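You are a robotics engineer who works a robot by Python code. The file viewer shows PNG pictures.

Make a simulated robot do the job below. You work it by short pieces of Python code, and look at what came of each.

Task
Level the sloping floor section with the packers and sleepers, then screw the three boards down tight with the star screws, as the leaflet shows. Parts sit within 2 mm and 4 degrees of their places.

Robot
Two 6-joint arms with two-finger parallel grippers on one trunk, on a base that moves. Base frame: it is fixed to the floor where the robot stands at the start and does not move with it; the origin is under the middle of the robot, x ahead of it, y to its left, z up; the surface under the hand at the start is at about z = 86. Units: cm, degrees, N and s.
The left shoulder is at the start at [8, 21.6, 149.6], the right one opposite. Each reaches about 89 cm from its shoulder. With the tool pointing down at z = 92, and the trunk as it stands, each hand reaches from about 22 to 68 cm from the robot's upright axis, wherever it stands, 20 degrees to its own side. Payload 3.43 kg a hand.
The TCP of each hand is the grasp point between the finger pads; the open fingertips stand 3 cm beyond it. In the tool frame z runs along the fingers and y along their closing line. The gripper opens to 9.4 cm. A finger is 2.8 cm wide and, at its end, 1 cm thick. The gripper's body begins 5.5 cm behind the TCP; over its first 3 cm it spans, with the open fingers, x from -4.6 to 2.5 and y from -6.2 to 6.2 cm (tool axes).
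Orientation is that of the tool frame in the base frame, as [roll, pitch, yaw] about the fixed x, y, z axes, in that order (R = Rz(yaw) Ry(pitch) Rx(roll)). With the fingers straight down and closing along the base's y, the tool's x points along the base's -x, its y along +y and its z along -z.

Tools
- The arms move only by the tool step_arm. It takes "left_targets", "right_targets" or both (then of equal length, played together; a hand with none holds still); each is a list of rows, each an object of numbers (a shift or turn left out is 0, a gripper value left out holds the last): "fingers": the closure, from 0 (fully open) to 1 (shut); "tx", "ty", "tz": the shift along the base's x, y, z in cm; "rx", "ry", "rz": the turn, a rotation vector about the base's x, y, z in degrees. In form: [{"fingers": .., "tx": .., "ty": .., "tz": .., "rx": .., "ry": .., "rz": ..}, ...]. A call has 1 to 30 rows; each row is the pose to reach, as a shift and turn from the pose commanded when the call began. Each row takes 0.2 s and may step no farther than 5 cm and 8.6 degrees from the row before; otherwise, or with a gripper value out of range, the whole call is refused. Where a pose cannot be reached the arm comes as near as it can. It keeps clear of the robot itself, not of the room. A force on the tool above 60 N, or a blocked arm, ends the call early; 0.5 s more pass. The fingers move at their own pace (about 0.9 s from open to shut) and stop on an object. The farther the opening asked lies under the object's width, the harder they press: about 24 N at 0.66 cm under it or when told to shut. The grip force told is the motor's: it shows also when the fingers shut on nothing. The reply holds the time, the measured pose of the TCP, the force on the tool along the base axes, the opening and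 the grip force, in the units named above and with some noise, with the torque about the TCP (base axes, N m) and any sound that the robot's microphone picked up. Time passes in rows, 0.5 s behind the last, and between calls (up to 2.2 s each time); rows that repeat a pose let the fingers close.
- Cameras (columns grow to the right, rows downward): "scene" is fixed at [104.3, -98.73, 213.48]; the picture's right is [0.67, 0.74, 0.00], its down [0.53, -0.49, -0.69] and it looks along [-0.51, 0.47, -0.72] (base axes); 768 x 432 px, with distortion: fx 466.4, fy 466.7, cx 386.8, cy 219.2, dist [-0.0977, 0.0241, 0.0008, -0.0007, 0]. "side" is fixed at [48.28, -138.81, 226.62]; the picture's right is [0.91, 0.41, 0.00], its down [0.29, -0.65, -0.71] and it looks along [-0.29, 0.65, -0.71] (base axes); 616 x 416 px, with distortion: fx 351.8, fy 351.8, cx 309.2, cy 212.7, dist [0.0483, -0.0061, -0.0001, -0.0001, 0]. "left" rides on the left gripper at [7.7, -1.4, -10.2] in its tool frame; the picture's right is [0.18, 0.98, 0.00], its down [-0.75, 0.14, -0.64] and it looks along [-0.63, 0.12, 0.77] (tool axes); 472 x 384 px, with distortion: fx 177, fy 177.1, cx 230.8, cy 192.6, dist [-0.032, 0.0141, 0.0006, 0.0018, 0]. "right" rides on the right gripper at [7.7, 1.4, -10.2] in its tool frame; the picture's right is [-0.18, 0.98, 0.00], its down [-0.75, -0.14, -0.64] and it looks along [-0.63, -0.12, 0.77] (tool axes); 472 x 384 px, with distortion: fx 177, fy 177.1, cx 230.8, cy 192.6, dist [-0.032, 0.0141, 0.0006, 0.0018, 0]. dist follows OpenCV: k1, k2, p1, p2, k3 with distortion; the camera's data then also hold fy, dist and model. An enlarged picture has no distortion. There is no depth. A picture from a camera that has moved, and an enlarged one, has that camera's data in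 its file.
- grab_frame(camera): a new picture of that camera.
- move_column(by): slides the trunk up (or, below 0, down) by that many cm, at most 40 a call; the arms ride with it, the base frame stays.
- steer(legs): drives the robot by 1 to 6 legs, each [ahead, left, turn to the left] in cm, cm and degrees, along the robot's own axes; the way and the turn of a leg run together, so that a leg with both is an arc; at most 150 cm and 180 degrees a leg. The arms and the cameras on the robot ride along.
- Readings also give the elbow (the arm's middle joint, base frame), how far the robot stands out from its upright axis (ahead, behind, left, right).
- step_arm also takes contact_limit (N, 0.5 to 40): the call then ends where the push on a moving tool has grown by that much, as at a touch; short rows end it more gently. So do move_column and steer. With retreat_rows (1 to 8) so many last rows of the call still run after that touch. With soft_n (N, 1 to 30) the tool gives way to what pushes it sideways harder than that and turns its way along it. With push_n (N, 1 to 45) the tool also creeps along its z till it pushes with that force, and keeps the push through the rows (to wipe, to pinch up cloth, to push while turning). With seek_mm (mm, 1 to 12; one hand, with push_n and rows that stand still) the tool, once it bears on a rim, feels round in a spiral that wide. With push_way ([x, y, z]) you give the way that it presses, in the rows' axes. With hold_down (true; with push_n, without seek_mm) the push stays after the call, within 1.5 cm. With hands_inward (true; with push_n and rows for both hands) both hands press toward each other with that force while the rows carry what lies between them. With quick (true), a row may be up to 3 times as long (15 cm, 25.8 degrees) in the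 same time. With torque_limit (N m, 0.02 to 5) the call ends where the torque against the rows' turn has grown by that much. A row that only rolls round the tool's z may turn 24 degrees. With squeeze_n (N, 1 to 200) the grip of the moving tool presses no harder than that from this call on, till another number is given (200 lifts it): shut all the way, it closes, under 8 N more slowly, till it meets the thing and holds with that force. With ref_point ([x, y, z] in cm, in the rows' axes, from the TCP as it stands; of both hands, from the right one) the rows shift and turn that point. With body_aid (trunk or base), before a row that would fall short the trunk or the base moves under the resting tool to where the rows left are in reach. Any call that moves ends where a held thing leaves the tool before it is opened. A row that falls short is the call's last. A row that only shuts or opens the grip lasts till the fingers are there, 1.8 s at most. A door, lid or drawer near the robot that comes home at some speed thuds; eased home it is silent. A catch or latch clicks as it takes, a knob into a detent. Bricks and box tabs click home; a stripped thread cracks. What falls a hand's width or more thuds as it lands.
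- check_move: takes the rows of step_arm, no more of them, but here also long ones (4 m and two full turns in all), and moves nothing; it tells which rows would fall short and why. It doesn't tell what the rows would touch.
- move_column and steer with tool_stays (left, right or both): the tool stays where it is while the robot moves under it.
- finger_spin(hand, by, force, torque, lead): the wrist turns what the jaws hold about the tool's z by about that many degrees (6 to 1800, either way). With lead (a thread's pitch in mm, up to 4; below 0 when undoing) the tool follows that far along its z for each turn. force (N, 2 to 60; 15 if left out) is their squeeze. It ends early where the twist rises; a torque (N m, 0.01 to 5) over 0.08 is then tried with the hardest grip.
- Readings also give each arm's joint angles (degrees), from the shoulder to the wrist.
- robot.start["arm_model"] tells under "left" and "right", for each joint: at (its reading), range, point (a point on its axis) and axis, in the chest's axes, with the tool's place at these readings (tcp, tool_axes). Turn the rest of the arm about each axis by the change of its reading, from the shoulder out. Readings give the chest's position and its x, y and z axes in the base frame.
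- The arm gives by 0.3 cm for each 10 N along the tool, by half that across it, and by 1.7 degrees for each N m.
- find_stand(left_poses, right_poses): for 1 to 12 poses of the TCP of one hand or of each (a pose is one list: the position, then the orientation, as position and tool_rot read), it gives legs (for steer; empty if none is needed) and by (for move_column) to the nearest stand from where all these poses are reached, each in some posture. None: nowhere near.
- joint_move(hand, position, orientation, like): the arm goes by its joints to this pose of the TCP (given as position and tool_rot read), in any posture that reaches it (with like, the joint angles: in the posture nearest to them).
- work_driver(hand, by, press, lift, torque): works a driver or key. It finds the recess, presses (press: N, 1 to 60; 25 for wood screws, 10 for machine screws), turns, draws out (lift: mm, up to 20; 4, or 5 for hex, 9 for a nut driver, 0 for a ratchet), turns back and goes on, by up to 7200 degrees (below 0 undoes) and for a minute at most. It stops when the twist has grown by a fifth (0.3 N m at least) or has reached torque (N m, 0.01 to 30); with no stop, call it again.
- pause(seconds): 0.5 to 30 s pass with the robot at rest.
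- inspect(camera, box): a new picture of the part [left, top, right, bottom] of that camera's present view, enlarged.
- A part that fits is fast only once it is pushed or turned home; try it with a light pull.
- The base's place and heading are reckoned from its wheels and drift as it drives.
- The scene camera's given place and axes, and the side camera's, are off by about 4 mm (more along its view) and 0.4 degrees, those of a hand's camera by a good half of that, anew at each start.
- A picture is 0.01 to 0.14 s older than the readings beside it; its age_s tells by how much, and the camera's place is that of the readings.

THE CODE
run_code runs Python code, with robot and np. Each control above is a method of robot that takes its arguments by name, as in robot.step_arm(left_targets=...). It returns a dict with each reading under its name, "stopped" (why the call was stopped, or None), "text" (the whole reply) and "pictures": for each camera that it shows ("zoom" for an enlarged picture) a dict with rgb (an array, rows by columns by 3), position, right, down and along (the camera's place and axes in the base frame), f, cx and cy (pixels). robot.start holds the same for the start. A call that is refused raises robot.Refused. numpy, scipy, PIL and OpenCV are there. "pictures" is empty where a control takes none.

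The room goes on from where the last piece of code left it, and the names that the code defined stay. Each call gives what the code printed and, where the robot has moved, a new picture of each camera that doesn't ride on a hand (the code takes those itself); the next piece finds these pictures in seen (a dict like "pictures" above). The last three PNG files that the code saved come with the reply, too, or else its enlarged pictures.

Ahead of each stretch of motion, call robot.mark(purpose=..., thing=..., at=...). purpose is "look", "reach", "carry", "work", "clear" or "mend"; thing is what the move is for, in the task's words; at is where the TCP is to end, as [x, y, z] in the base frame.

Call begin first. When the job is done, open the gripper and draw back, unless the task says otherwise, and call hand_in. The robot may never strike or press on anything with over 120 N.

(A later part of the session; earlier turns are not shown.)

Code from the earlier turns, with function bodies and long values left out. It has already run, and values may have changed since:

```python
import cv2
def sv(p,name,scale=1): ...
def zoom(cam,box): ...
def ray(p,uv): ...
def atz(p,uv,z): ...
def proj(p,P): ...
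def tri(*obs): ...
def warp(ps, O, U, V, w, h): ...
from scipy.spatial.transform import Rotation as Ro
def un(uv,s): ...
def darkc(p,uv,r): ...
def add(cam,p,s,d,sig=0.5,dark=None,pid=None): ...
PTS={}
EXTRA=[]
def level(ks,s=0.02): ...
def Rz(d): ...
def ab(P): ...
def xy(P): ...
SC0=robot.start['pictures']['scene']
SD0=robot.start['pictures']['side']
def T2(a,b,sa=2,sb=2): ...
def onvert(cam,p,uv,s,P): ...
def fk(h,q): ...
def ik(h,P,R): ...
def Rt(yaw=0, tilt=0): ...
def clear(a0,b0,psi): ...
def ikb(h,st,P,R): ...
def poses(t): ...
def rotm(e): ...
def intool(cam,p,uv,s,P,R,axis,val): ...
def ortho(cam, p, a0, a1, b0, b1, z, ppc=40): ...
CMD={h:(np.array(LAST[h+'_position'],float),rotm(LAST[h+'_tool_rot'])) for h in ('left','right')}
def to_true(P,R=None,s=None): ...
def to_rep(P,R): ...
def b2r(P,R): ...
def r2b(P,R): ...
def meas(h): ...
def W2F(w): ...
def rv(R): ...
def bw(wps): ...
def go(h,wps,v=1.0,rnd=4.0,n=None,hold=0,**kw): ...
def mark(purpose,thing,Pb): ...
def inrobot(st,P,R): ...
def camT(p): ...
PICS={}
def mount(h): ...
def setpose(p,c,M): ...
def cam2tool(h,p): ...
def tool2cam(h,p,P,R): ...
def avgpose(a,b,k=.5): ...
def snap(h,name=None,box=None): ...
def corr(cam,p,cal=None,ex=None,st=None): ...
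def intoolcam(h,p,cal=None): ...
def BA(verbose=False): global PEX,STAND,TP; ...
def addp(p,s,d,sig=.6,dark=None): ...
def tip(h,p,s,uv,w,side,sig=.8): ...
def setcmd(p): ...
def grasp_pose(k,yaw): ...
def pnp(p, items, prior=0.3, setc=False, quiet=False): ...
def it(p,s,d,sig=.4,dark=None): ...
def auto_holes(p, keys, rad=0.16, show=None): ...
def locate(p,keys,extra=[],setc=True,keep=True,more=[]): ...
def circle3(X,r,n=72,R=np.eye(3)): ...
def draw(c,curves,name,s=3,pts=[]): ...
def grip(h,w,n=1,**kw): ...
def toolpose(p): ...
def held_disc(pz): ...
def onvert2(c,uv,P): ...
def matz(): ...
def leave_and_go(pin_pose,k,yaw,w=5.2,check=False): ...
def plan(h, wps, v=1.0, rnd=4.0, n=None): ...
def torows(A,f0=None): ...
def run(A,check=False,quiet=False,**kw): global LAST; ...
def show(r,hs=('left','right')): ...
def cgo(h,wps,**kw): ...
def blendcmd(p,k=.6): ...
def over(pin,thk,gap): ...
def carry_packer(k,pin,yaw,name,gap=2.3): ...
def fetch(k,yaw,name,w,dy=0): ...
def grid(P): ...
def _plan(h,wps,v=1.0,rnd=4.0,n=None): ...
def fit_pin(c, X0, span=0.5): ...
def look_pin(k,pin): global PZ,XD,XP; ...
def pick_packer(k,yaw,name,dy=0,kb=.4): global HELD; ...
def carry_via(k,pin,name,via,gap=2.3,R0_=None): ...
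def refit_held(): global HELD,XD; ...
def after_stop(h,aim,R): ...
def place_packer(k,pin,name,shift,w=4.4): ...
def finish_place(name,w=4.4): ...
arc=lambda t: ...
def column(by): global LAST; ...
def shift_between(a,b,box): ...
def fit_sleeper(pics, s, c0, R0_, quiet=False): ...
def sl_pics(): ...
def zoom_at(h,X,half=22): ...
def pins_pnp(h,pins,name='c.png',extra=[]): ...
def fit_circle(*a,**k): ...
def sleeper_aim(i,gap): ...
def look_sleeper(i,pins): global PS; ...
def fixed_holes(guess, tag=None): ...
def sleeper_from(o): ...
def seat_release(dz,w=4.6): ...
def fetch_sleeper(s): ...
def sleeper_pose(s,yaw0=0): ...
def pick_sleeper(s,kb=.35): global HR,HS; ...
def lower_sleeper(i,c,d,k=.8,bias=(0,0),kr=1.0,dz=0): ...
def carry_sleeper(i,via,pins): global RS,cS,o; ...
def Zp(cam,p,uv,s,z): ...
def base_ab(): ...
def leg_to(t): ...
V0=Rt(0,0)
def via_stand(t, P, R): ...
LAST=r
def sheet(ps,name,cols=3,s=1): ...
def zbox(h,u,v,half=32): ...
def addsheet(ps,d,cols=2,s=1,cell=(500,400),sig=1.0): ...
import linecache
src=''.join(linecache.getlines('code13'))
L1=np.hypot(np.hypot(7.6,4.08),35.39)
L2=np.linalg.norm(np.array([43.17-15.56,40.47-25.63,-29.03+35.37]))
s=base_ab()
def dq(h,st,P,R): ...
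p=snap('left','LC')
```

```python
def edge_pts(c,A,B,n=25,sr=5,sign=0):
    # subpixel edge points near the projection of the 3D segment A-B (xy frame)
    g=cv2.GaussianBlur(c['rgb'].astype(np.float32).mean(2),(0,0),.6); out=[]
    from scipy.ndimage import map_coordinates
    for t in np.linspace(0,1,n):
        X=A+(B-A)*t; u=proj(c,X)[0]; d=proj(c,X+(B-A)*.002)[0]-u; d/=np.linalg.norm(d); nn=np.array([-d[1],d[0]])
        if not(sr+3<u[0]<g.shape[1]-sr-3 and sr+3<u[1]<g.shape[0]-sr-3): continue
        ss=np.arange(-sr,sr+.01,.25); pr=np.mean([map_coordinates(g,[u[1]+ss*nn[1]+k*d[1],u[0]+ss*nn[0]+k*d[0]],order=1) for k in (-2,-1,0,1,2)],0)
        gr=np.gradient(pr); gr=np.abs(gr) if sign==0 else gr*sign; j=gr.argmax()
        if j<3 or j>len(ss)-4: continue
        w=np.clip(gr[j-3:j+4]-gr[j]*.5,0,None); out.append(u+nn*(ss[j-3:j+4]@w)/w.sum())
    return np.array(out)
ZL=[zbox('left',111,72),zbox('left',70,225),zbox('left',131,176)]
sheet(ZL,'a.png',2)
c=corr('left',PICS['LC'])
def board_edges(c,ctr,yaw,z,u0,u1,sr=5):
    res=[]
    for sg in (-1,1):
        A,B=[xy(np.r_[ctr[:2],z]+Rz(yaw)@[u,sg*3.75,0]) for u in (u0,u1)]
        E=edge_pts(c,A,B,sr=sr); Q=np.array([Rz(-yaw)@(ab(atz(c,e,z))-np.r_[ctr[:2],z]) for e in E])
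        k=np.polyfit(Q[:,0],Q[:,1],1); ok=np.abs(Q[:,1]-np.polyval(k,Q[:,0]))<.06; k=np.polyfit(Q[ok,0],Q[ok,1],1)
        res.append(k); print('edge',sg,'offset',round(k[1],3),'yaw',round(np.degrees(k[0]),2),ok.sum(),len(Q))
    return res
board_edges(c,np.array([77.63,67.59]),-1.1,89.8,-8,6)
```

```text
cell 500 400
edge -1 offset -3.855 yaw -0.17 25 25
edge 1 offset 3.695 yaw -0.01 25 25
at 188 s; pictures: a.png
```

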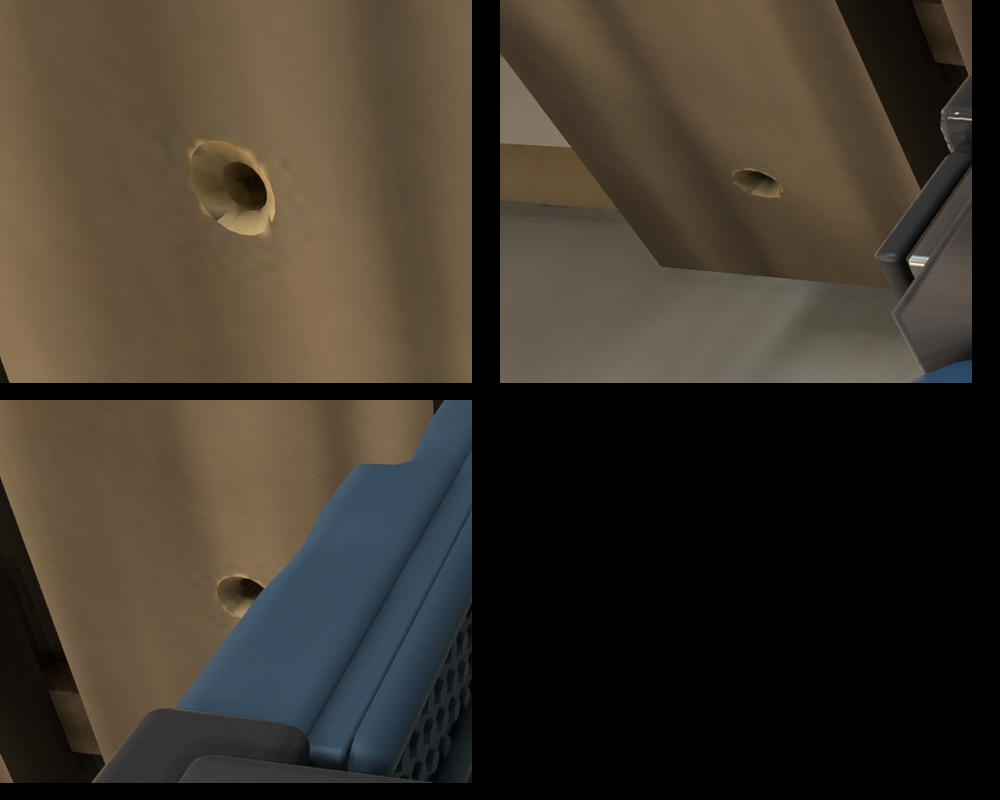

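```python
addsheet(ZL,{'bo2n':(233,188),'bo1f':(758,183.5),'c1fR':(661,266.5),'bo2f':(243,597.5)})
def boards_ex(P):
    ks=['bo1n','bo1f','bo2n','bo2f','bo3n','bo3f','c1fR']; z=np.array([P[k][2] for k in ks])
    return list((z-z.mean())/.015)+[(np.linalg.norm(P['bo1n']-P['bo1f'])-30)/.02,(np.linalg.norm(P['bo3n']-P['bo3f'])-30)/.02,(np.linalg.norm(P['bo2n']-P['bo2f'])-10)/.02]
EXTRA.append(boards_ex)
BA(['bo1n','bo1f','bo2n','bo2f','bo3n','bo3f','c1fR'])
def bpose(i):
    A,B=ab(PTS['bo%dn'%i]),ab(PTS['bo%df'%i]); return (A+B)/2,np.degrees(np.arctan2(*(B-A)[[1,0]]))
print([bpose(i) for i in (1,2,3)])
c=corr('left',PICS['LC']); C3,Y3=bpose(3); board_edges(c,C3,Y3,C3[2],-8,6)
print(toolpose(PICS['LC']),r2b(*CMD['left']))
```

```text
scene [-0.29 -0.12 -0.23 -0.06 -0.02  0.2 ] +- [0.18 0.15 0.23 0.05 0.07 0.07]
side [ 0.09  0.29 -0.41  0.25 -0.05  0.41] +- [0.2  0.19 0.24 0.05 0.06 0.08]
left [-0.06  0.11 -0.17  0.14  0.04  0.05] +- [0.03 0.06 0.06 0.11 0.1  0.07]
right [-0.12 -0.02  0.05  0.15 -0.13 -0.06] +- [0.02 0.06 0.06 0.06 0.06 0.05]
stand 1 [ 0.42 -0.81 -0.85] [0.09 0.08 0.08]
stand 2 [ 0.26 -0.27 -0.38] [0.11 0.1  0.09]
TP [ 2.46  3.92  2.15 -6.37  1.35  3.    0.08]
cost 132 417 {'R44.1': array([-0.03, -0.07,  0.02,  0.01,  0.01, -0.02]), 'R6.2': array([-0.02,  0.08, -0.06, -0.  ,  0.04,  0.06]), 'R7.9': array([ 0.11,  0.04,  0.15,  0.02, -0.09, -0.05]), 'R98.4': array([ 0.06, -0.03,  0.  , -0.02,  0.04, -0.03])}
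bo3n [62.64 67.86 89.78] [0.14 0.11 0.09]
bo2n [72.51 58.12 89.78] [0.13 0.1  0.09]
bo2f [82.5  57.9  89.78] [0.13 0.1  0.09]
bo3f [92.63 67.31 89.78] [0.15 0.11 0.09]
bo1n [62.2  48.59 89.78] [0.12 0.1  0.09]
bo1f [92.2  48.01 89.78] [0.13 0.12 0.09]
c1fR [96.16 44.16 89.78] [0.14 0.12 0.09]
[(array([77.2 , 48.3 , 89.78]), np.float64(-1.1077420174117303)), (array([77.51, 58.01, 89.78]), np.float64(-1.266019955277002)), (array([77.64, 67.59, 89.78]), np.float64(-1.0492079609038536))]
edge -1 offset -3.797 yaw -0.2 25 25
edge 1 offset 3.751 yaw -0.09 25 25
(array([77.41, 68.35, 95.65]), array([[-1.  ,  0.03, -0.  ],
       [ 0.03,  1.  ,  0.  ],
       [ 0.  ,  0.  , -1.  ]])) (array([77.39, 68.53, 95.4 ]), array([[-1.  ,  0.03, -0.  ],
       [ 0.03,  1.  , -0.  ],
       [ 0.  , -0.  , -1.  ]]))
at 188 s; pictures: none, as the robot has not moved
```

```python
blendcmd(PICS['LC'],.7)
G3=np.array([77.64,67.57,92.15]); R3=Rt(-1.15)
cgo('left',[((77.62,67.6,94.2),R3),(G3,R3)],rnd=1,contact_limit=6)
p=snap('left','LD'); sv(p,'a.png',2.5)
ZL=[zoom_at('left',PTS['bo2n'],32),zoom_at('left',PTS['bo1f'],32),zbox('left',178,145),zbox('left',283,165)]
sheet(ZL,'b.png',2)
```

```text
seen-cmd [ 0.02 -0.18  0.25] [0.14 0.04 0.05]
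t 189.8 stopped: None trunk 142.08 []
  left ab [77.57 67.63 92.12] err [-0.07  0.06 -0.03] [ 0.1   0.1  -0.28] F [0.26 0.12 0.1 ] T [-0.02 -0.05 -0.01] w 8.4 0.1 q [ 19.  51.   0.  28.  -0. -80. -20.]
cell 500 400
at 190 s; pictures: scene, side, a.png, b.png
```

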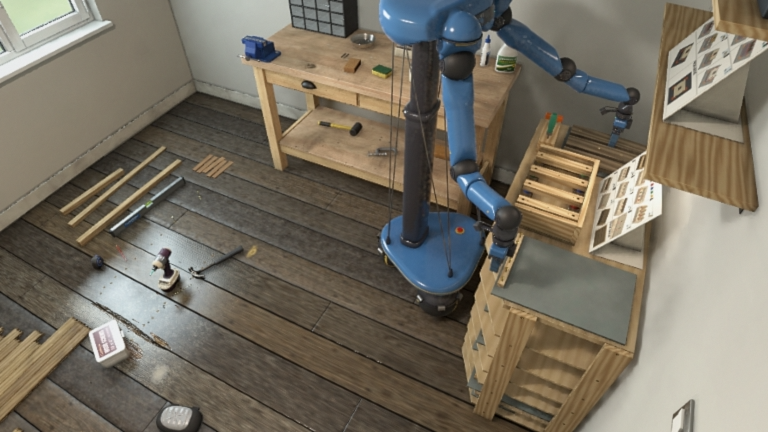

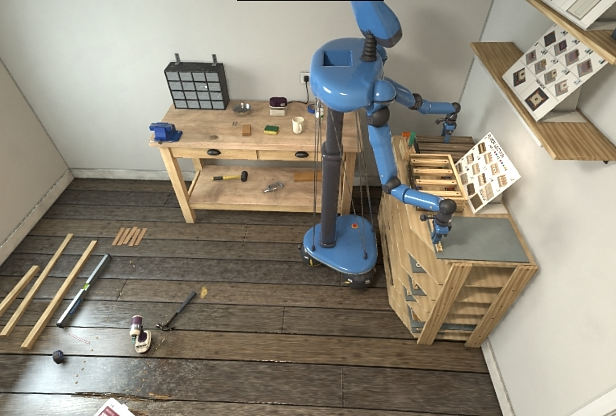

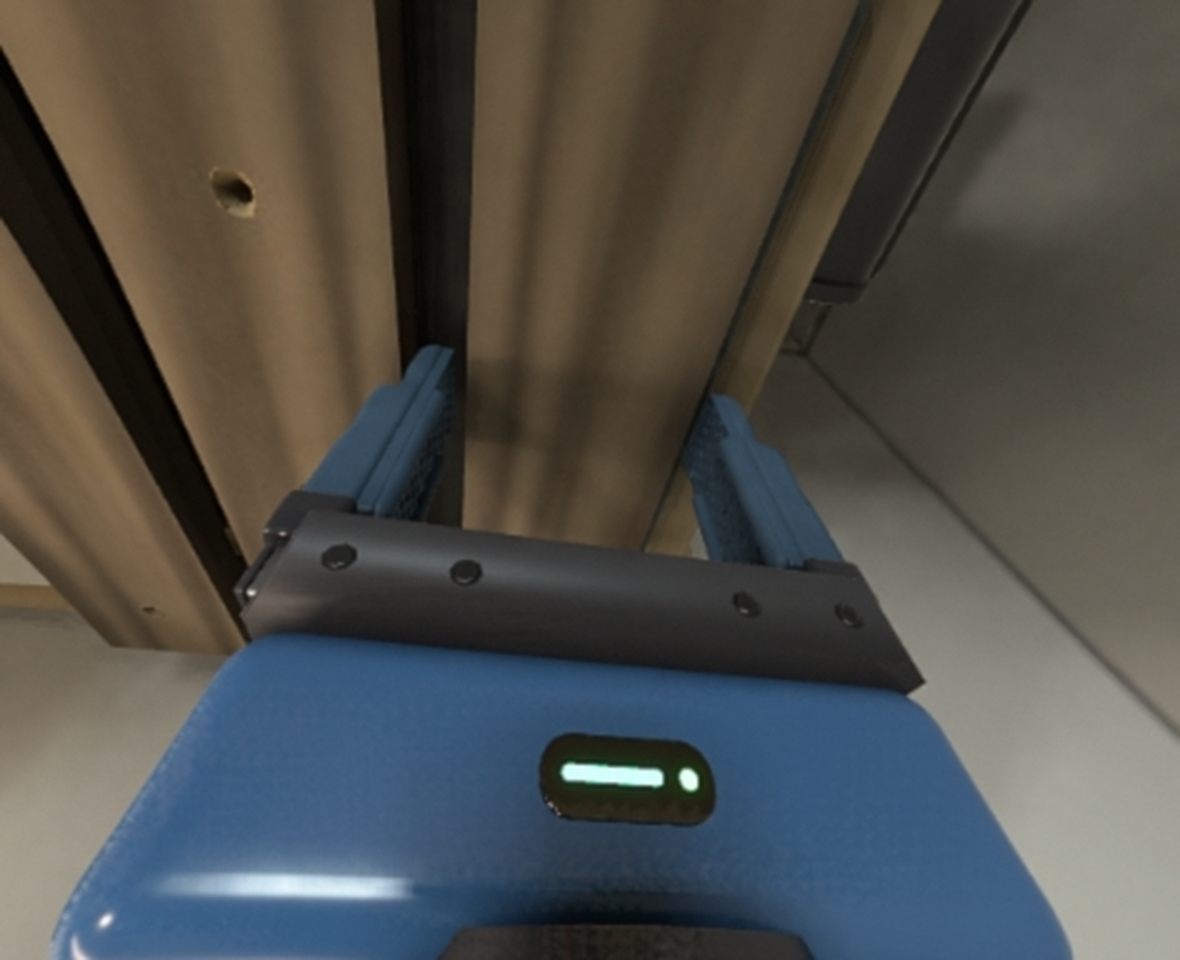

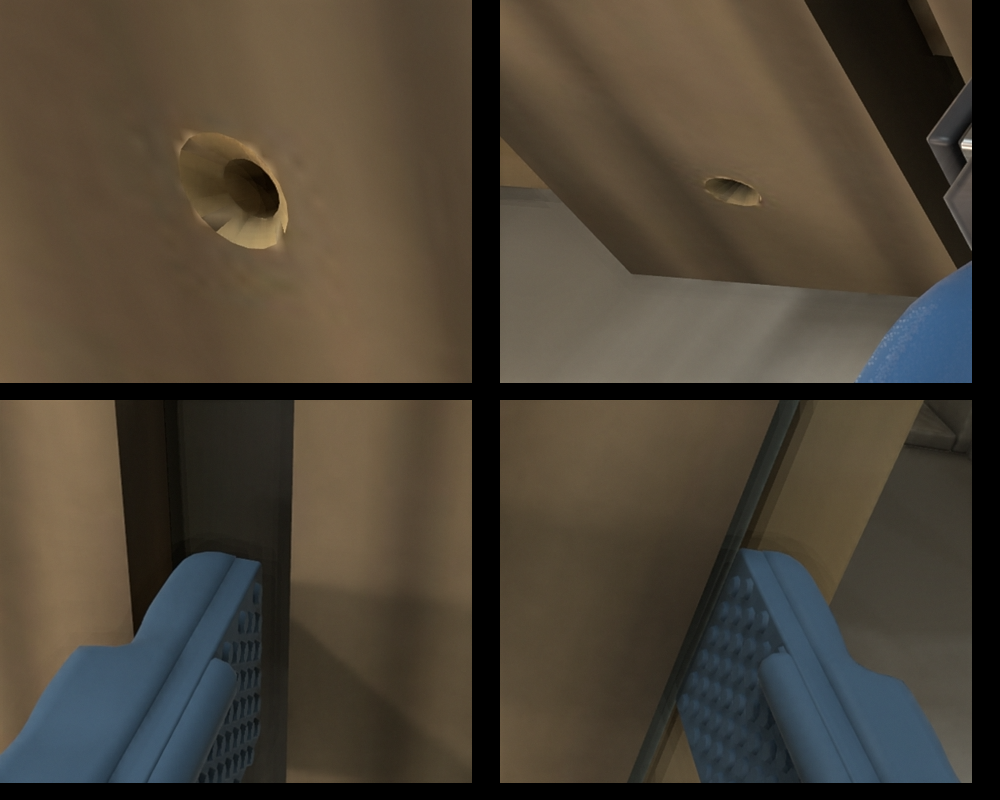

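```python
def itsheet(ps,d,cols=2,s=1,cell=(500,400),sig=1.0):
    out=[]
    for k,uv in d.items():
        j=int(uv[1]//cell[1])*cols+int(uv[0]//cell[0]); out+=it(ps[j],s,{k:(uv[0]%cell[0],uv[1]%cell[1])},sig)
    return out
Pb,Rb=pnp(ZL[0],itsheet(ZL,{'bo2n':(233,190),'bo1f':(733,192),'c1fR':(631,273)}),prior=.15)
c=corr('left',PICS['LD']); board_edges(c,C3,Y3,C3[2],-8,-1.5,sr=4)
print(Rb, 'depth',89.78-(Pb[2]-3))
```

```text
pnp ex [-0.01  0.01 -0.01  0.   -0.01  0.03] sd [0.02 0.03 0.07 0.14 0.12 0.06] n 3 maxres 0.4 tool ab [77.58 67.55 92.12]
edge -1 offset -3.81 yaw -0.1 25 25
edge 1 offset 3.678 yaw 0.01 25 25
[[-1.    0.02 -0.  ]
 [ 0.02  1.    0.  ]
 [ 0.    0.   -1.  ]] depth 0.6588658145204249
at 190 s; pictures: none, as the robot has not moved
```

```python
blendcmd(PICS['LD'],.5)
grip('left',6.4)
p=snap('left','LE'); sv(p,'a.png',2.5)
z=zoom_at('left',PTS['bo2n'],32); sv(z,'b.png',1)
```

```text
seen-cmd [-0.06 -0.02 -0.03] [ 0.01  0.15 -0.27]
t 190.4 stopped: None trunk 142.08 []
  left ab [77.43 67.51 92.34] err [-0.18 -0.05  0.2 ] [0.07 0.13 0.45] F [ 0.45 -0.06  0.51] T [-0.04 -0.04  0.  ] w 7.52 23.9 q [ 19.  51.   0.  29.  -0. -80. -20.]
at 190 s; pictures: scene, side, a.png, b.png
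```

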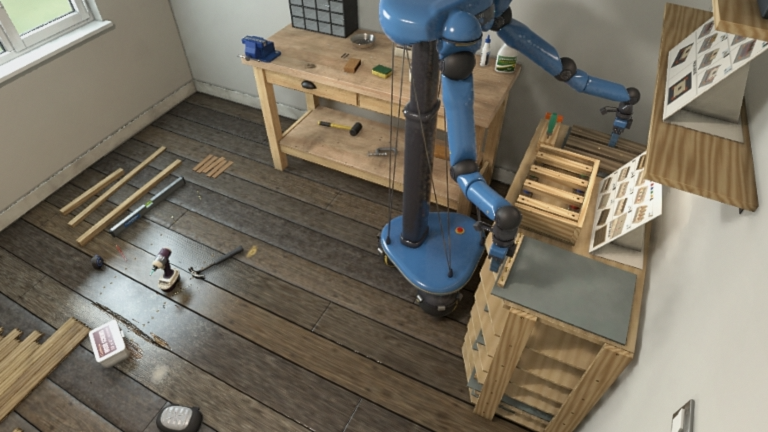

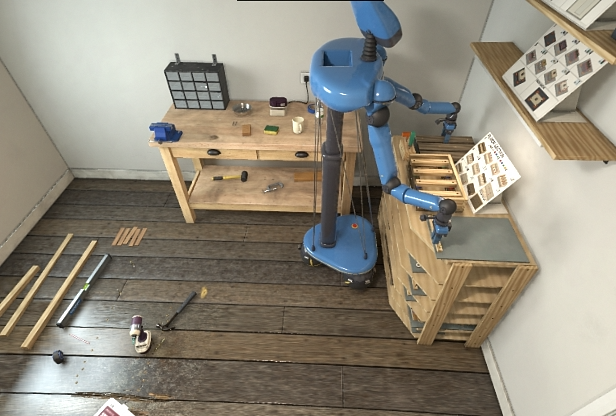

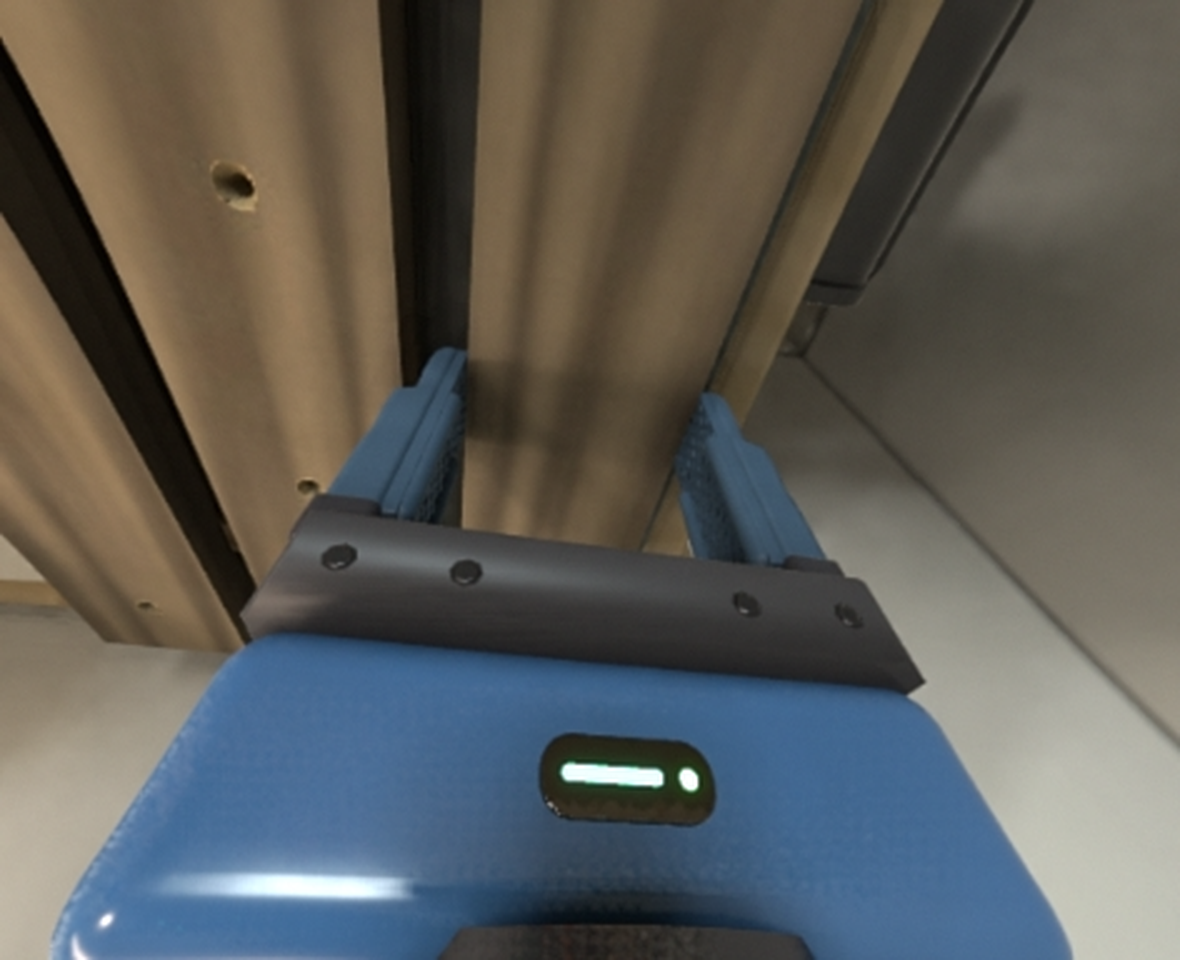

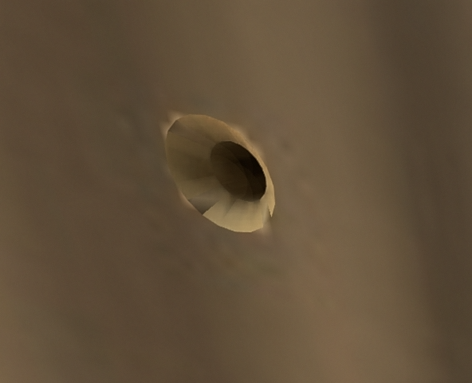

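```python
ZL=[zbox('left',93,74),zbox('left',55,245),zbox('left',123,194),zbox('left',283,165)]
sheet(ZL,'b.png',2)
```

```text
cell 500 400
at 190 s; pictures: b.png
```

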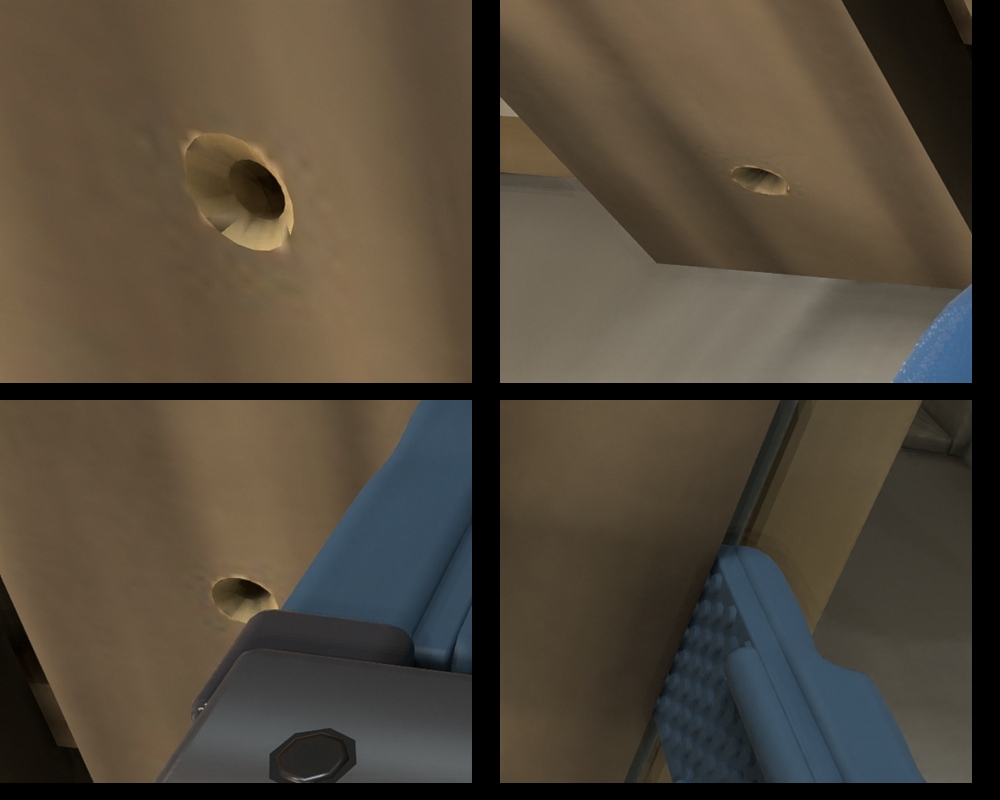

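```python
Pb,Rb=pnp(ZL[0],itsheet(ZL,{'bo2n':(239,191.5),'bo1f':(760,180.5),'c1fR':(657,263),'bo2f':(245,600)}),prior=.25)
c=corr('left',PICS['LE']); board_edges(c,C3,Y3,C3[2],-8,-1.5,sr=4)
print(Pb,rv(Rb@R3.T), 'depth',89.78-(Pb[2]-3))
```

```text
pnp ex [ 0.1   0.1  -0.02  0.12 -0.13 -0.02] sd [0.02 0.03 0.05 0.2  0.11 0.05] n 4 maxres 0.8 tool ab [77.61 67.58 92.24]
edge -1 offset -3.783 yaw -0.13 25 25
edge 1 offset 3.761 yaw 0.16 24 25
[77.61 67.58 92.24] [0.22 0.12 0.22] depth 0.5355900627561425
at 190 s; pictures: none, as the robot has not moved
```

```python
blendcmd(PICS['LE'],.7)
HB=dict(off=np.array([0.03,0.0]),depth=.55)
mark('carry','back board',(68.09,19.55,99.0))
column(8.5)
p=snap('left','LF'); sv(p,'a.png',2.5)
```

```text
seen-cmd [0.   0.02 0.11] [0.15 0.11 0.35]
t 192.0 stopped: None trunk 150.4 []
  left ab [ 77.65  67.49 100.58] err [ 0.04 -0.08  0.05] [-0.06 -0.    0.2 ] F [ 0.76 -0.82 -1.8 ] T [0.   0.   0.01] w 7.52 24.4 q [ 19.  51.   0.  29.  -0. -80. -20.]
  right ab [ 51.4  -29.42 104.47] err [-0.08 -0.29  0.2 ] [ 0.11 -0.05 -0.08] F [ 0.46 -0.49  0.1 ] T [-0.01  0.01 -0.02] w 2.03 0.0 q [  47.   19.    0.   91.    0. -110.  -46.]
[-83.7, 0.3]
at 192 s; pictures: scene, side, a.png
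```

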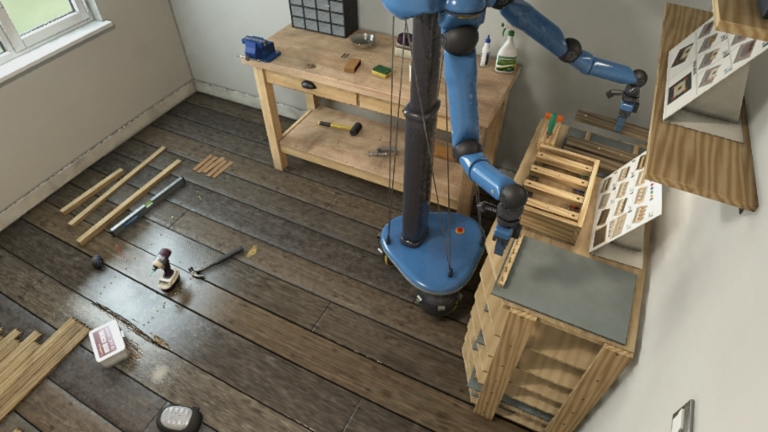

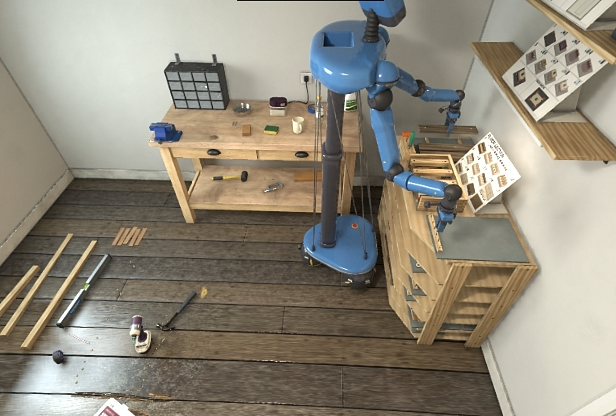

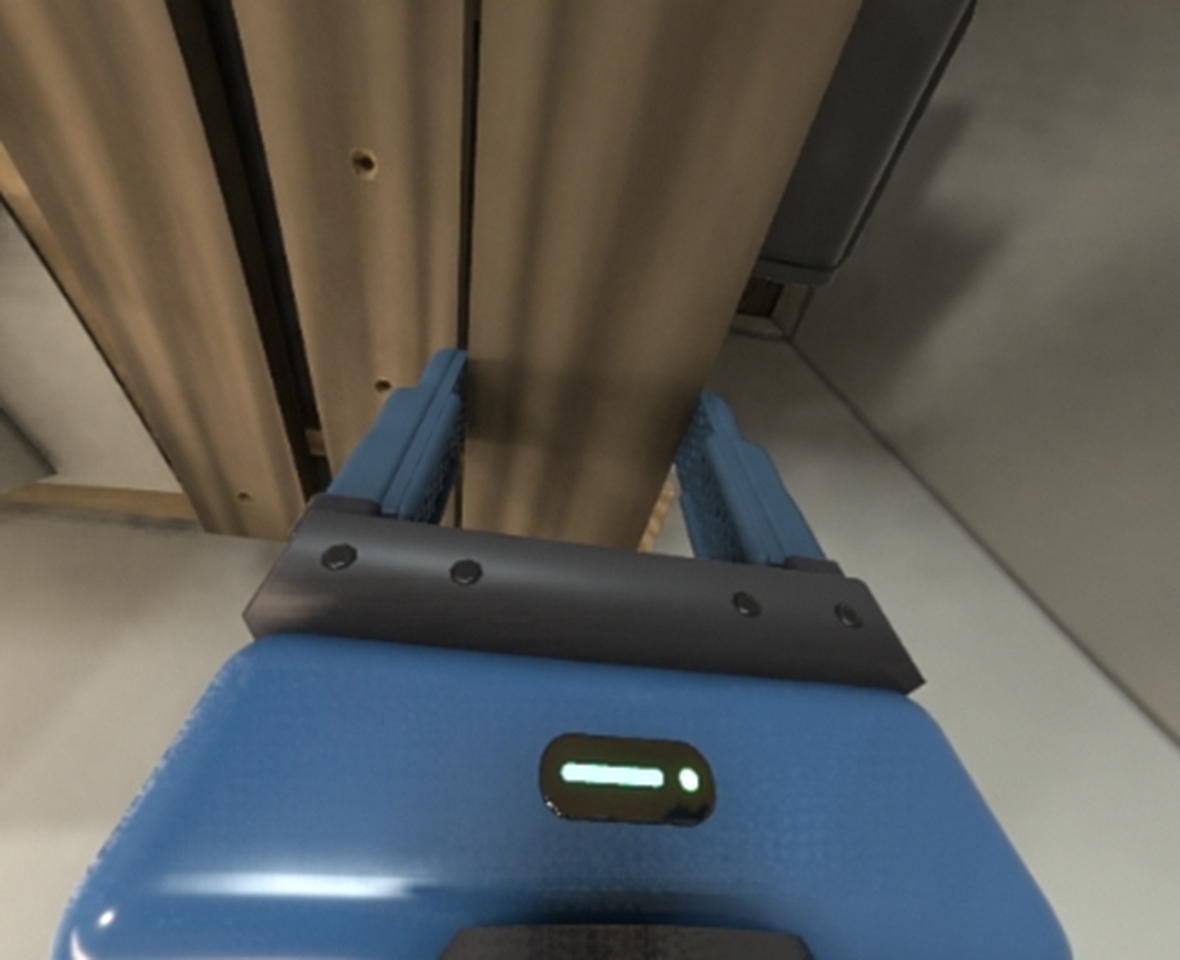

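```python
def path_ab(h,a):
    out=[]
    for r_ in a: out.append(r2b(r_[:3],Ro.from_rotvec(np.radians(r_[3:6])).as_matrix()@CMD[h][1]))
    return out
def board_clear(a,depth):
    worst={}
    ps=path_ab('left',np.vstack([np.linspace(a[i],a[i+1],4) for i in range(len(a)-1)]))
    for P,R in ps:
        zb=P[2]-3+depth-1.8
        def dist(Q):
            q=(np.c_[Q,np.zeros(len(Q))]-[P[0],P[1],0])@R; d=np.maximum(np.abs(q[:,:2])-[19,3.75],0); return np.linalg.norm(d,axis=1).min()
        U=np.array([[u,v,0] for u in np.linspace(-19,19,39) for v in(-3.75,3.75)])@R.T+P
        w=dict(green=dist(np.array([[50.63,49.9]]))-1.7,tbar=dist(np.array([[53.8,57.9],[53.8,60.1]])),wall=97.5-U[:,0].max())
        m=U[:,1]<42
        if m.any(): w['leaf']=80+(zb-86)*15/26-U[m,0].max()
        m=(U[:,1]<41.5)&(U[:,0]<75)
        if m.any(): w['framez']=zb-95.87
        for k,v in w.items(): worst[k]=round(min(worst.get(k,99),v),2)
    return worst
wps=[((76.6,63.5,102.2),Rt(6)),((68.6,24.5,102.2),Rt(85)),((68.05,19.55,100.9),Rt(90))]
a=plan('left',bw(wps),.8,6); print(len(a),board_clear(a,.55))
assert run({'left':a},check=True)
run({'left':a})
sv(zoom('scene',[500,130,628,218]),'a.png',2); sv(zoom('side',[385,135,487,204]),'b.png',2)
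p=snap('left','LG'); sv(p,'c.png',2.5)
```

```text
18 {'green': np.float64(3.61), 'tbar': np.float64(2.58), 'wall': np.float64(1.12), 'leaf': np.float64(8.52), 'framez': np.float64(0.78)}
t 196.1 stopped: None trunk 150.4 []
  left ab [ 67.84  19.35 101.17] err [-0.21 -0.2   0.27] [ 0.   -0.3   0.07] F [ 0.01  0.32 -3.5 ] T [ 0.03 -0.03  0.01] w 7.52 24.3 q [-30.  35.   0.  60.  -0. -94. 121.]
at 196 s; pictures: scene, side, a.png, b.png, c.png
```

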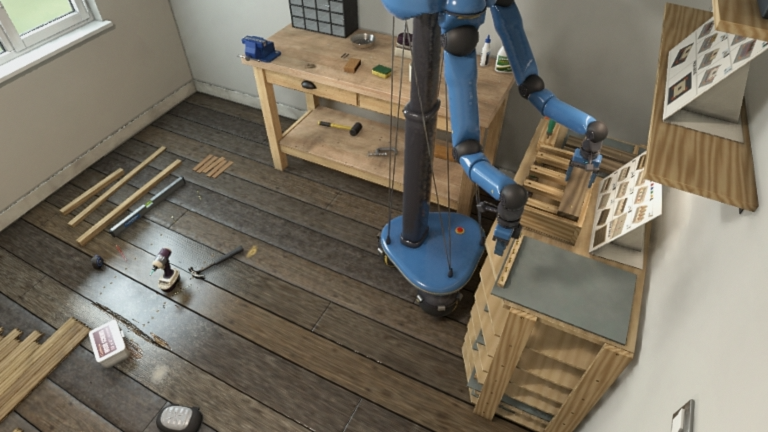

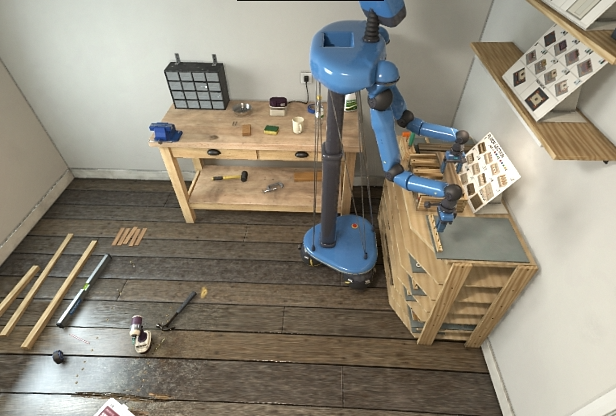

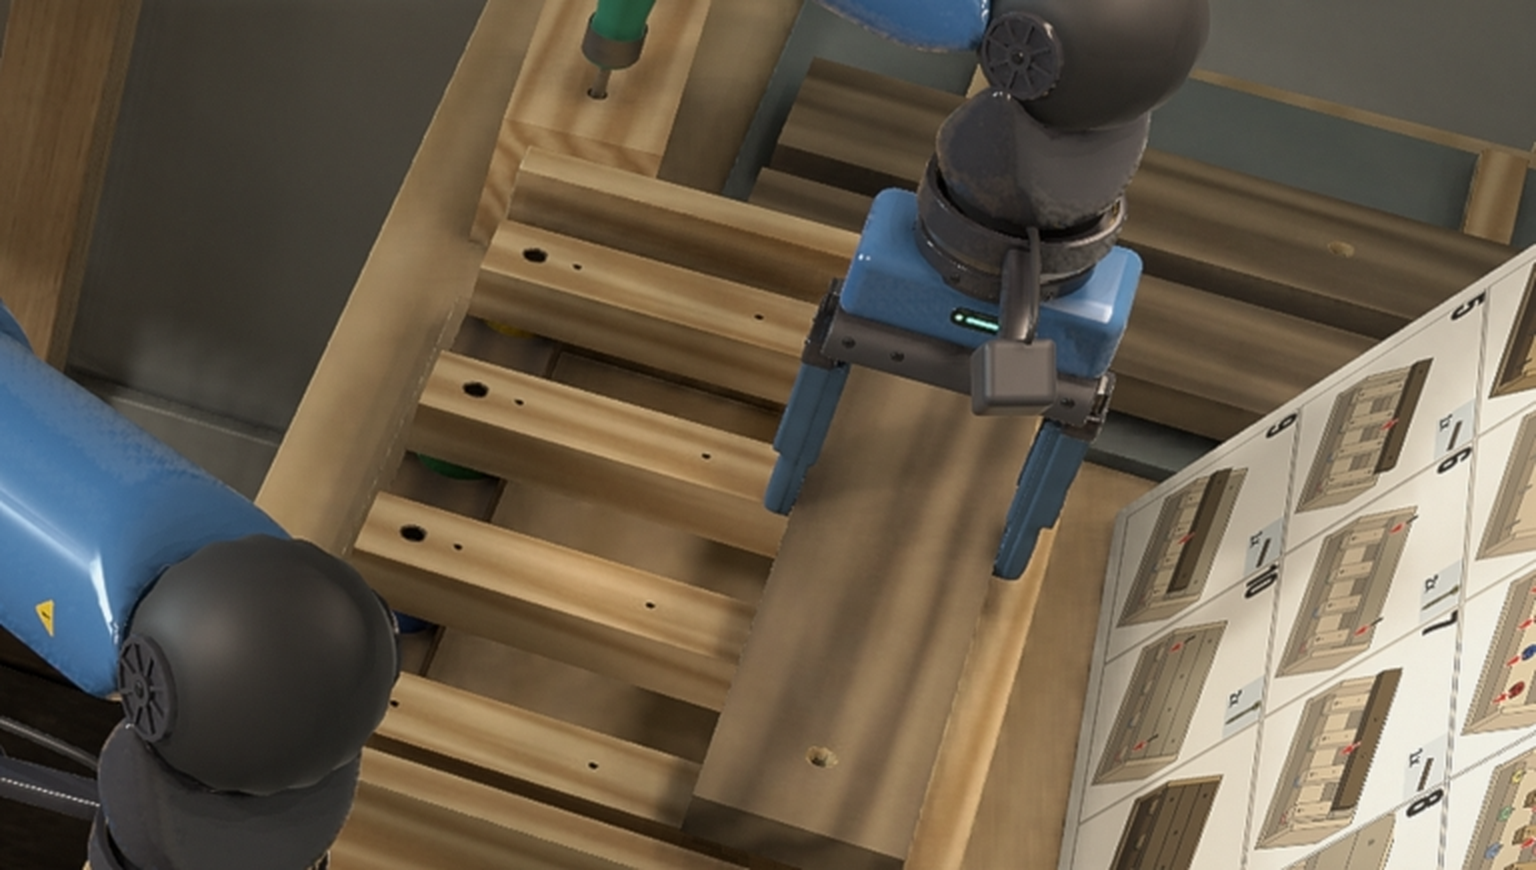

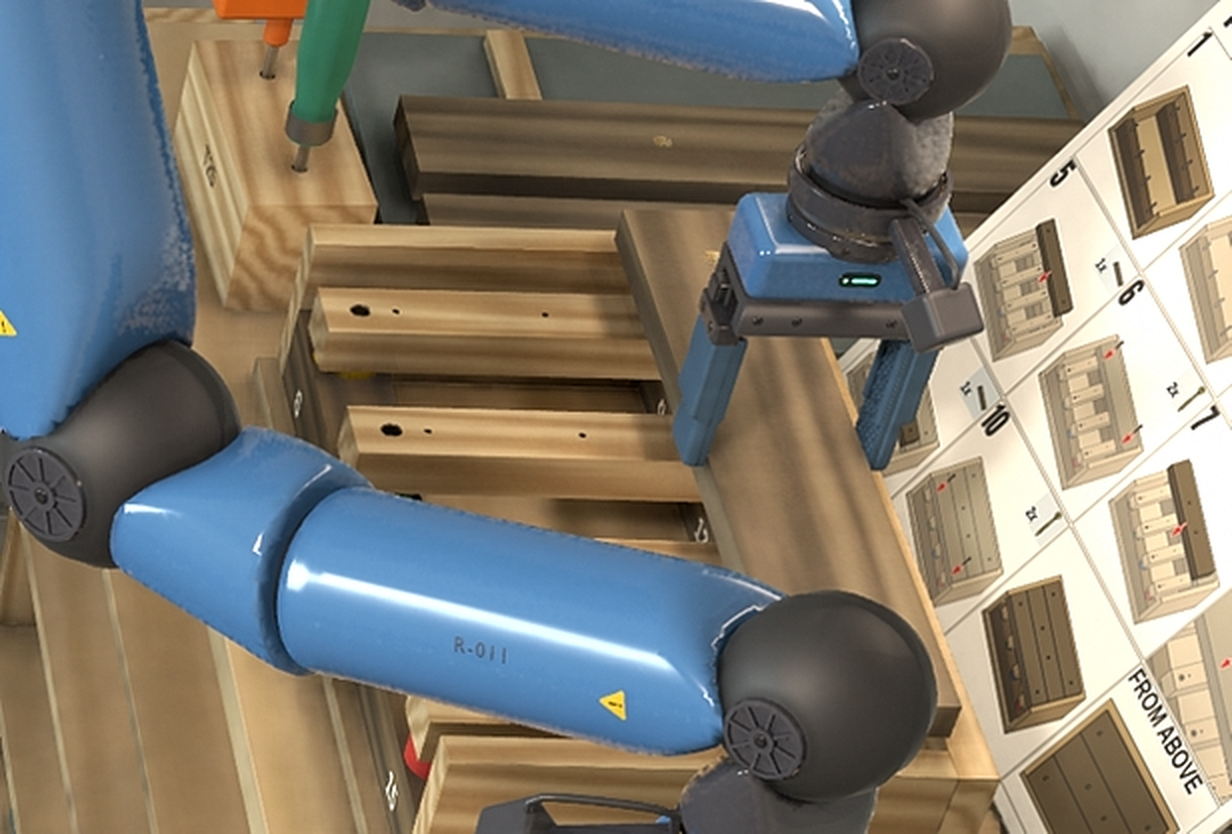

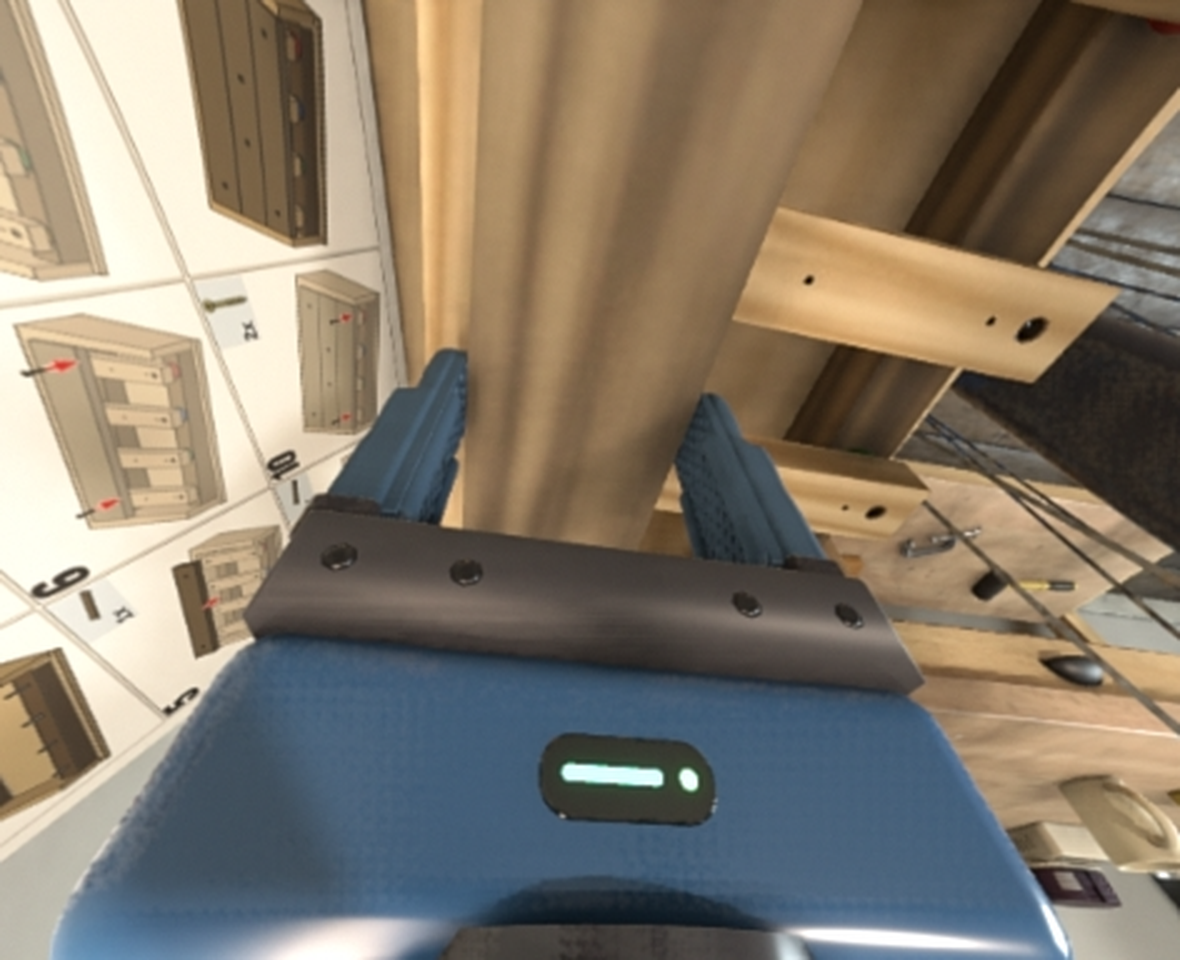

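```python
def fz(cam,X,hw=None):
    full=SC0 if cam=='scene' else SD0; u,v=proj(corr(cam,full),xy(X))[0]; hw=hw or ((64,36) if cam=='scene' else (51.3,34.7))
    q=dict(zoom(cam,[float(u-hw[0]),float(v-hw[1]),float(u+hw[0]),float(v+hw[1])])); q['cam']=cam; q['pid']=None; return q
def crop(p,X,half=60,s=5):
    u,v=np.round(proj(corr(p['cam'],p),xy(X))[0]).astype(int); x0=int(np.clip(u-half,0,p['rgb'].shape[1]-2*half)); y0=int(np.clip(v-half,0,p['rgb'].shape[0]-2*half))
    q=dict(p); q['rgb']=np.ascontiguousarray(p['rgb'][y0:y0+2*half,x0:x0+2*half]); q['cx']=p['cx']-x0; q['cy']=p['cy']-y0; return q
S1=fz('scene',(64,14,96)); D1=fz('side',(64,20,96))
cs=[crop(S1,(64.5,1.5,97),50),crop(S1,(71,1,97),50),crop(D1,(65,37,97),50),crop(D1,(71,1,97),50)]
sheet(cs,'a.png',2,6)
sv(S1,'b.png',2)
ZL=[zbox('left',323,112),zbox('left',405,130),zbox('left',345,204),zbox('left',180,120)]
sheet(ZL,'c.png',2)
```

```text
cell 600 600
cell 500 400
at 196 s; pictures: a.png, b.png, c.png
```

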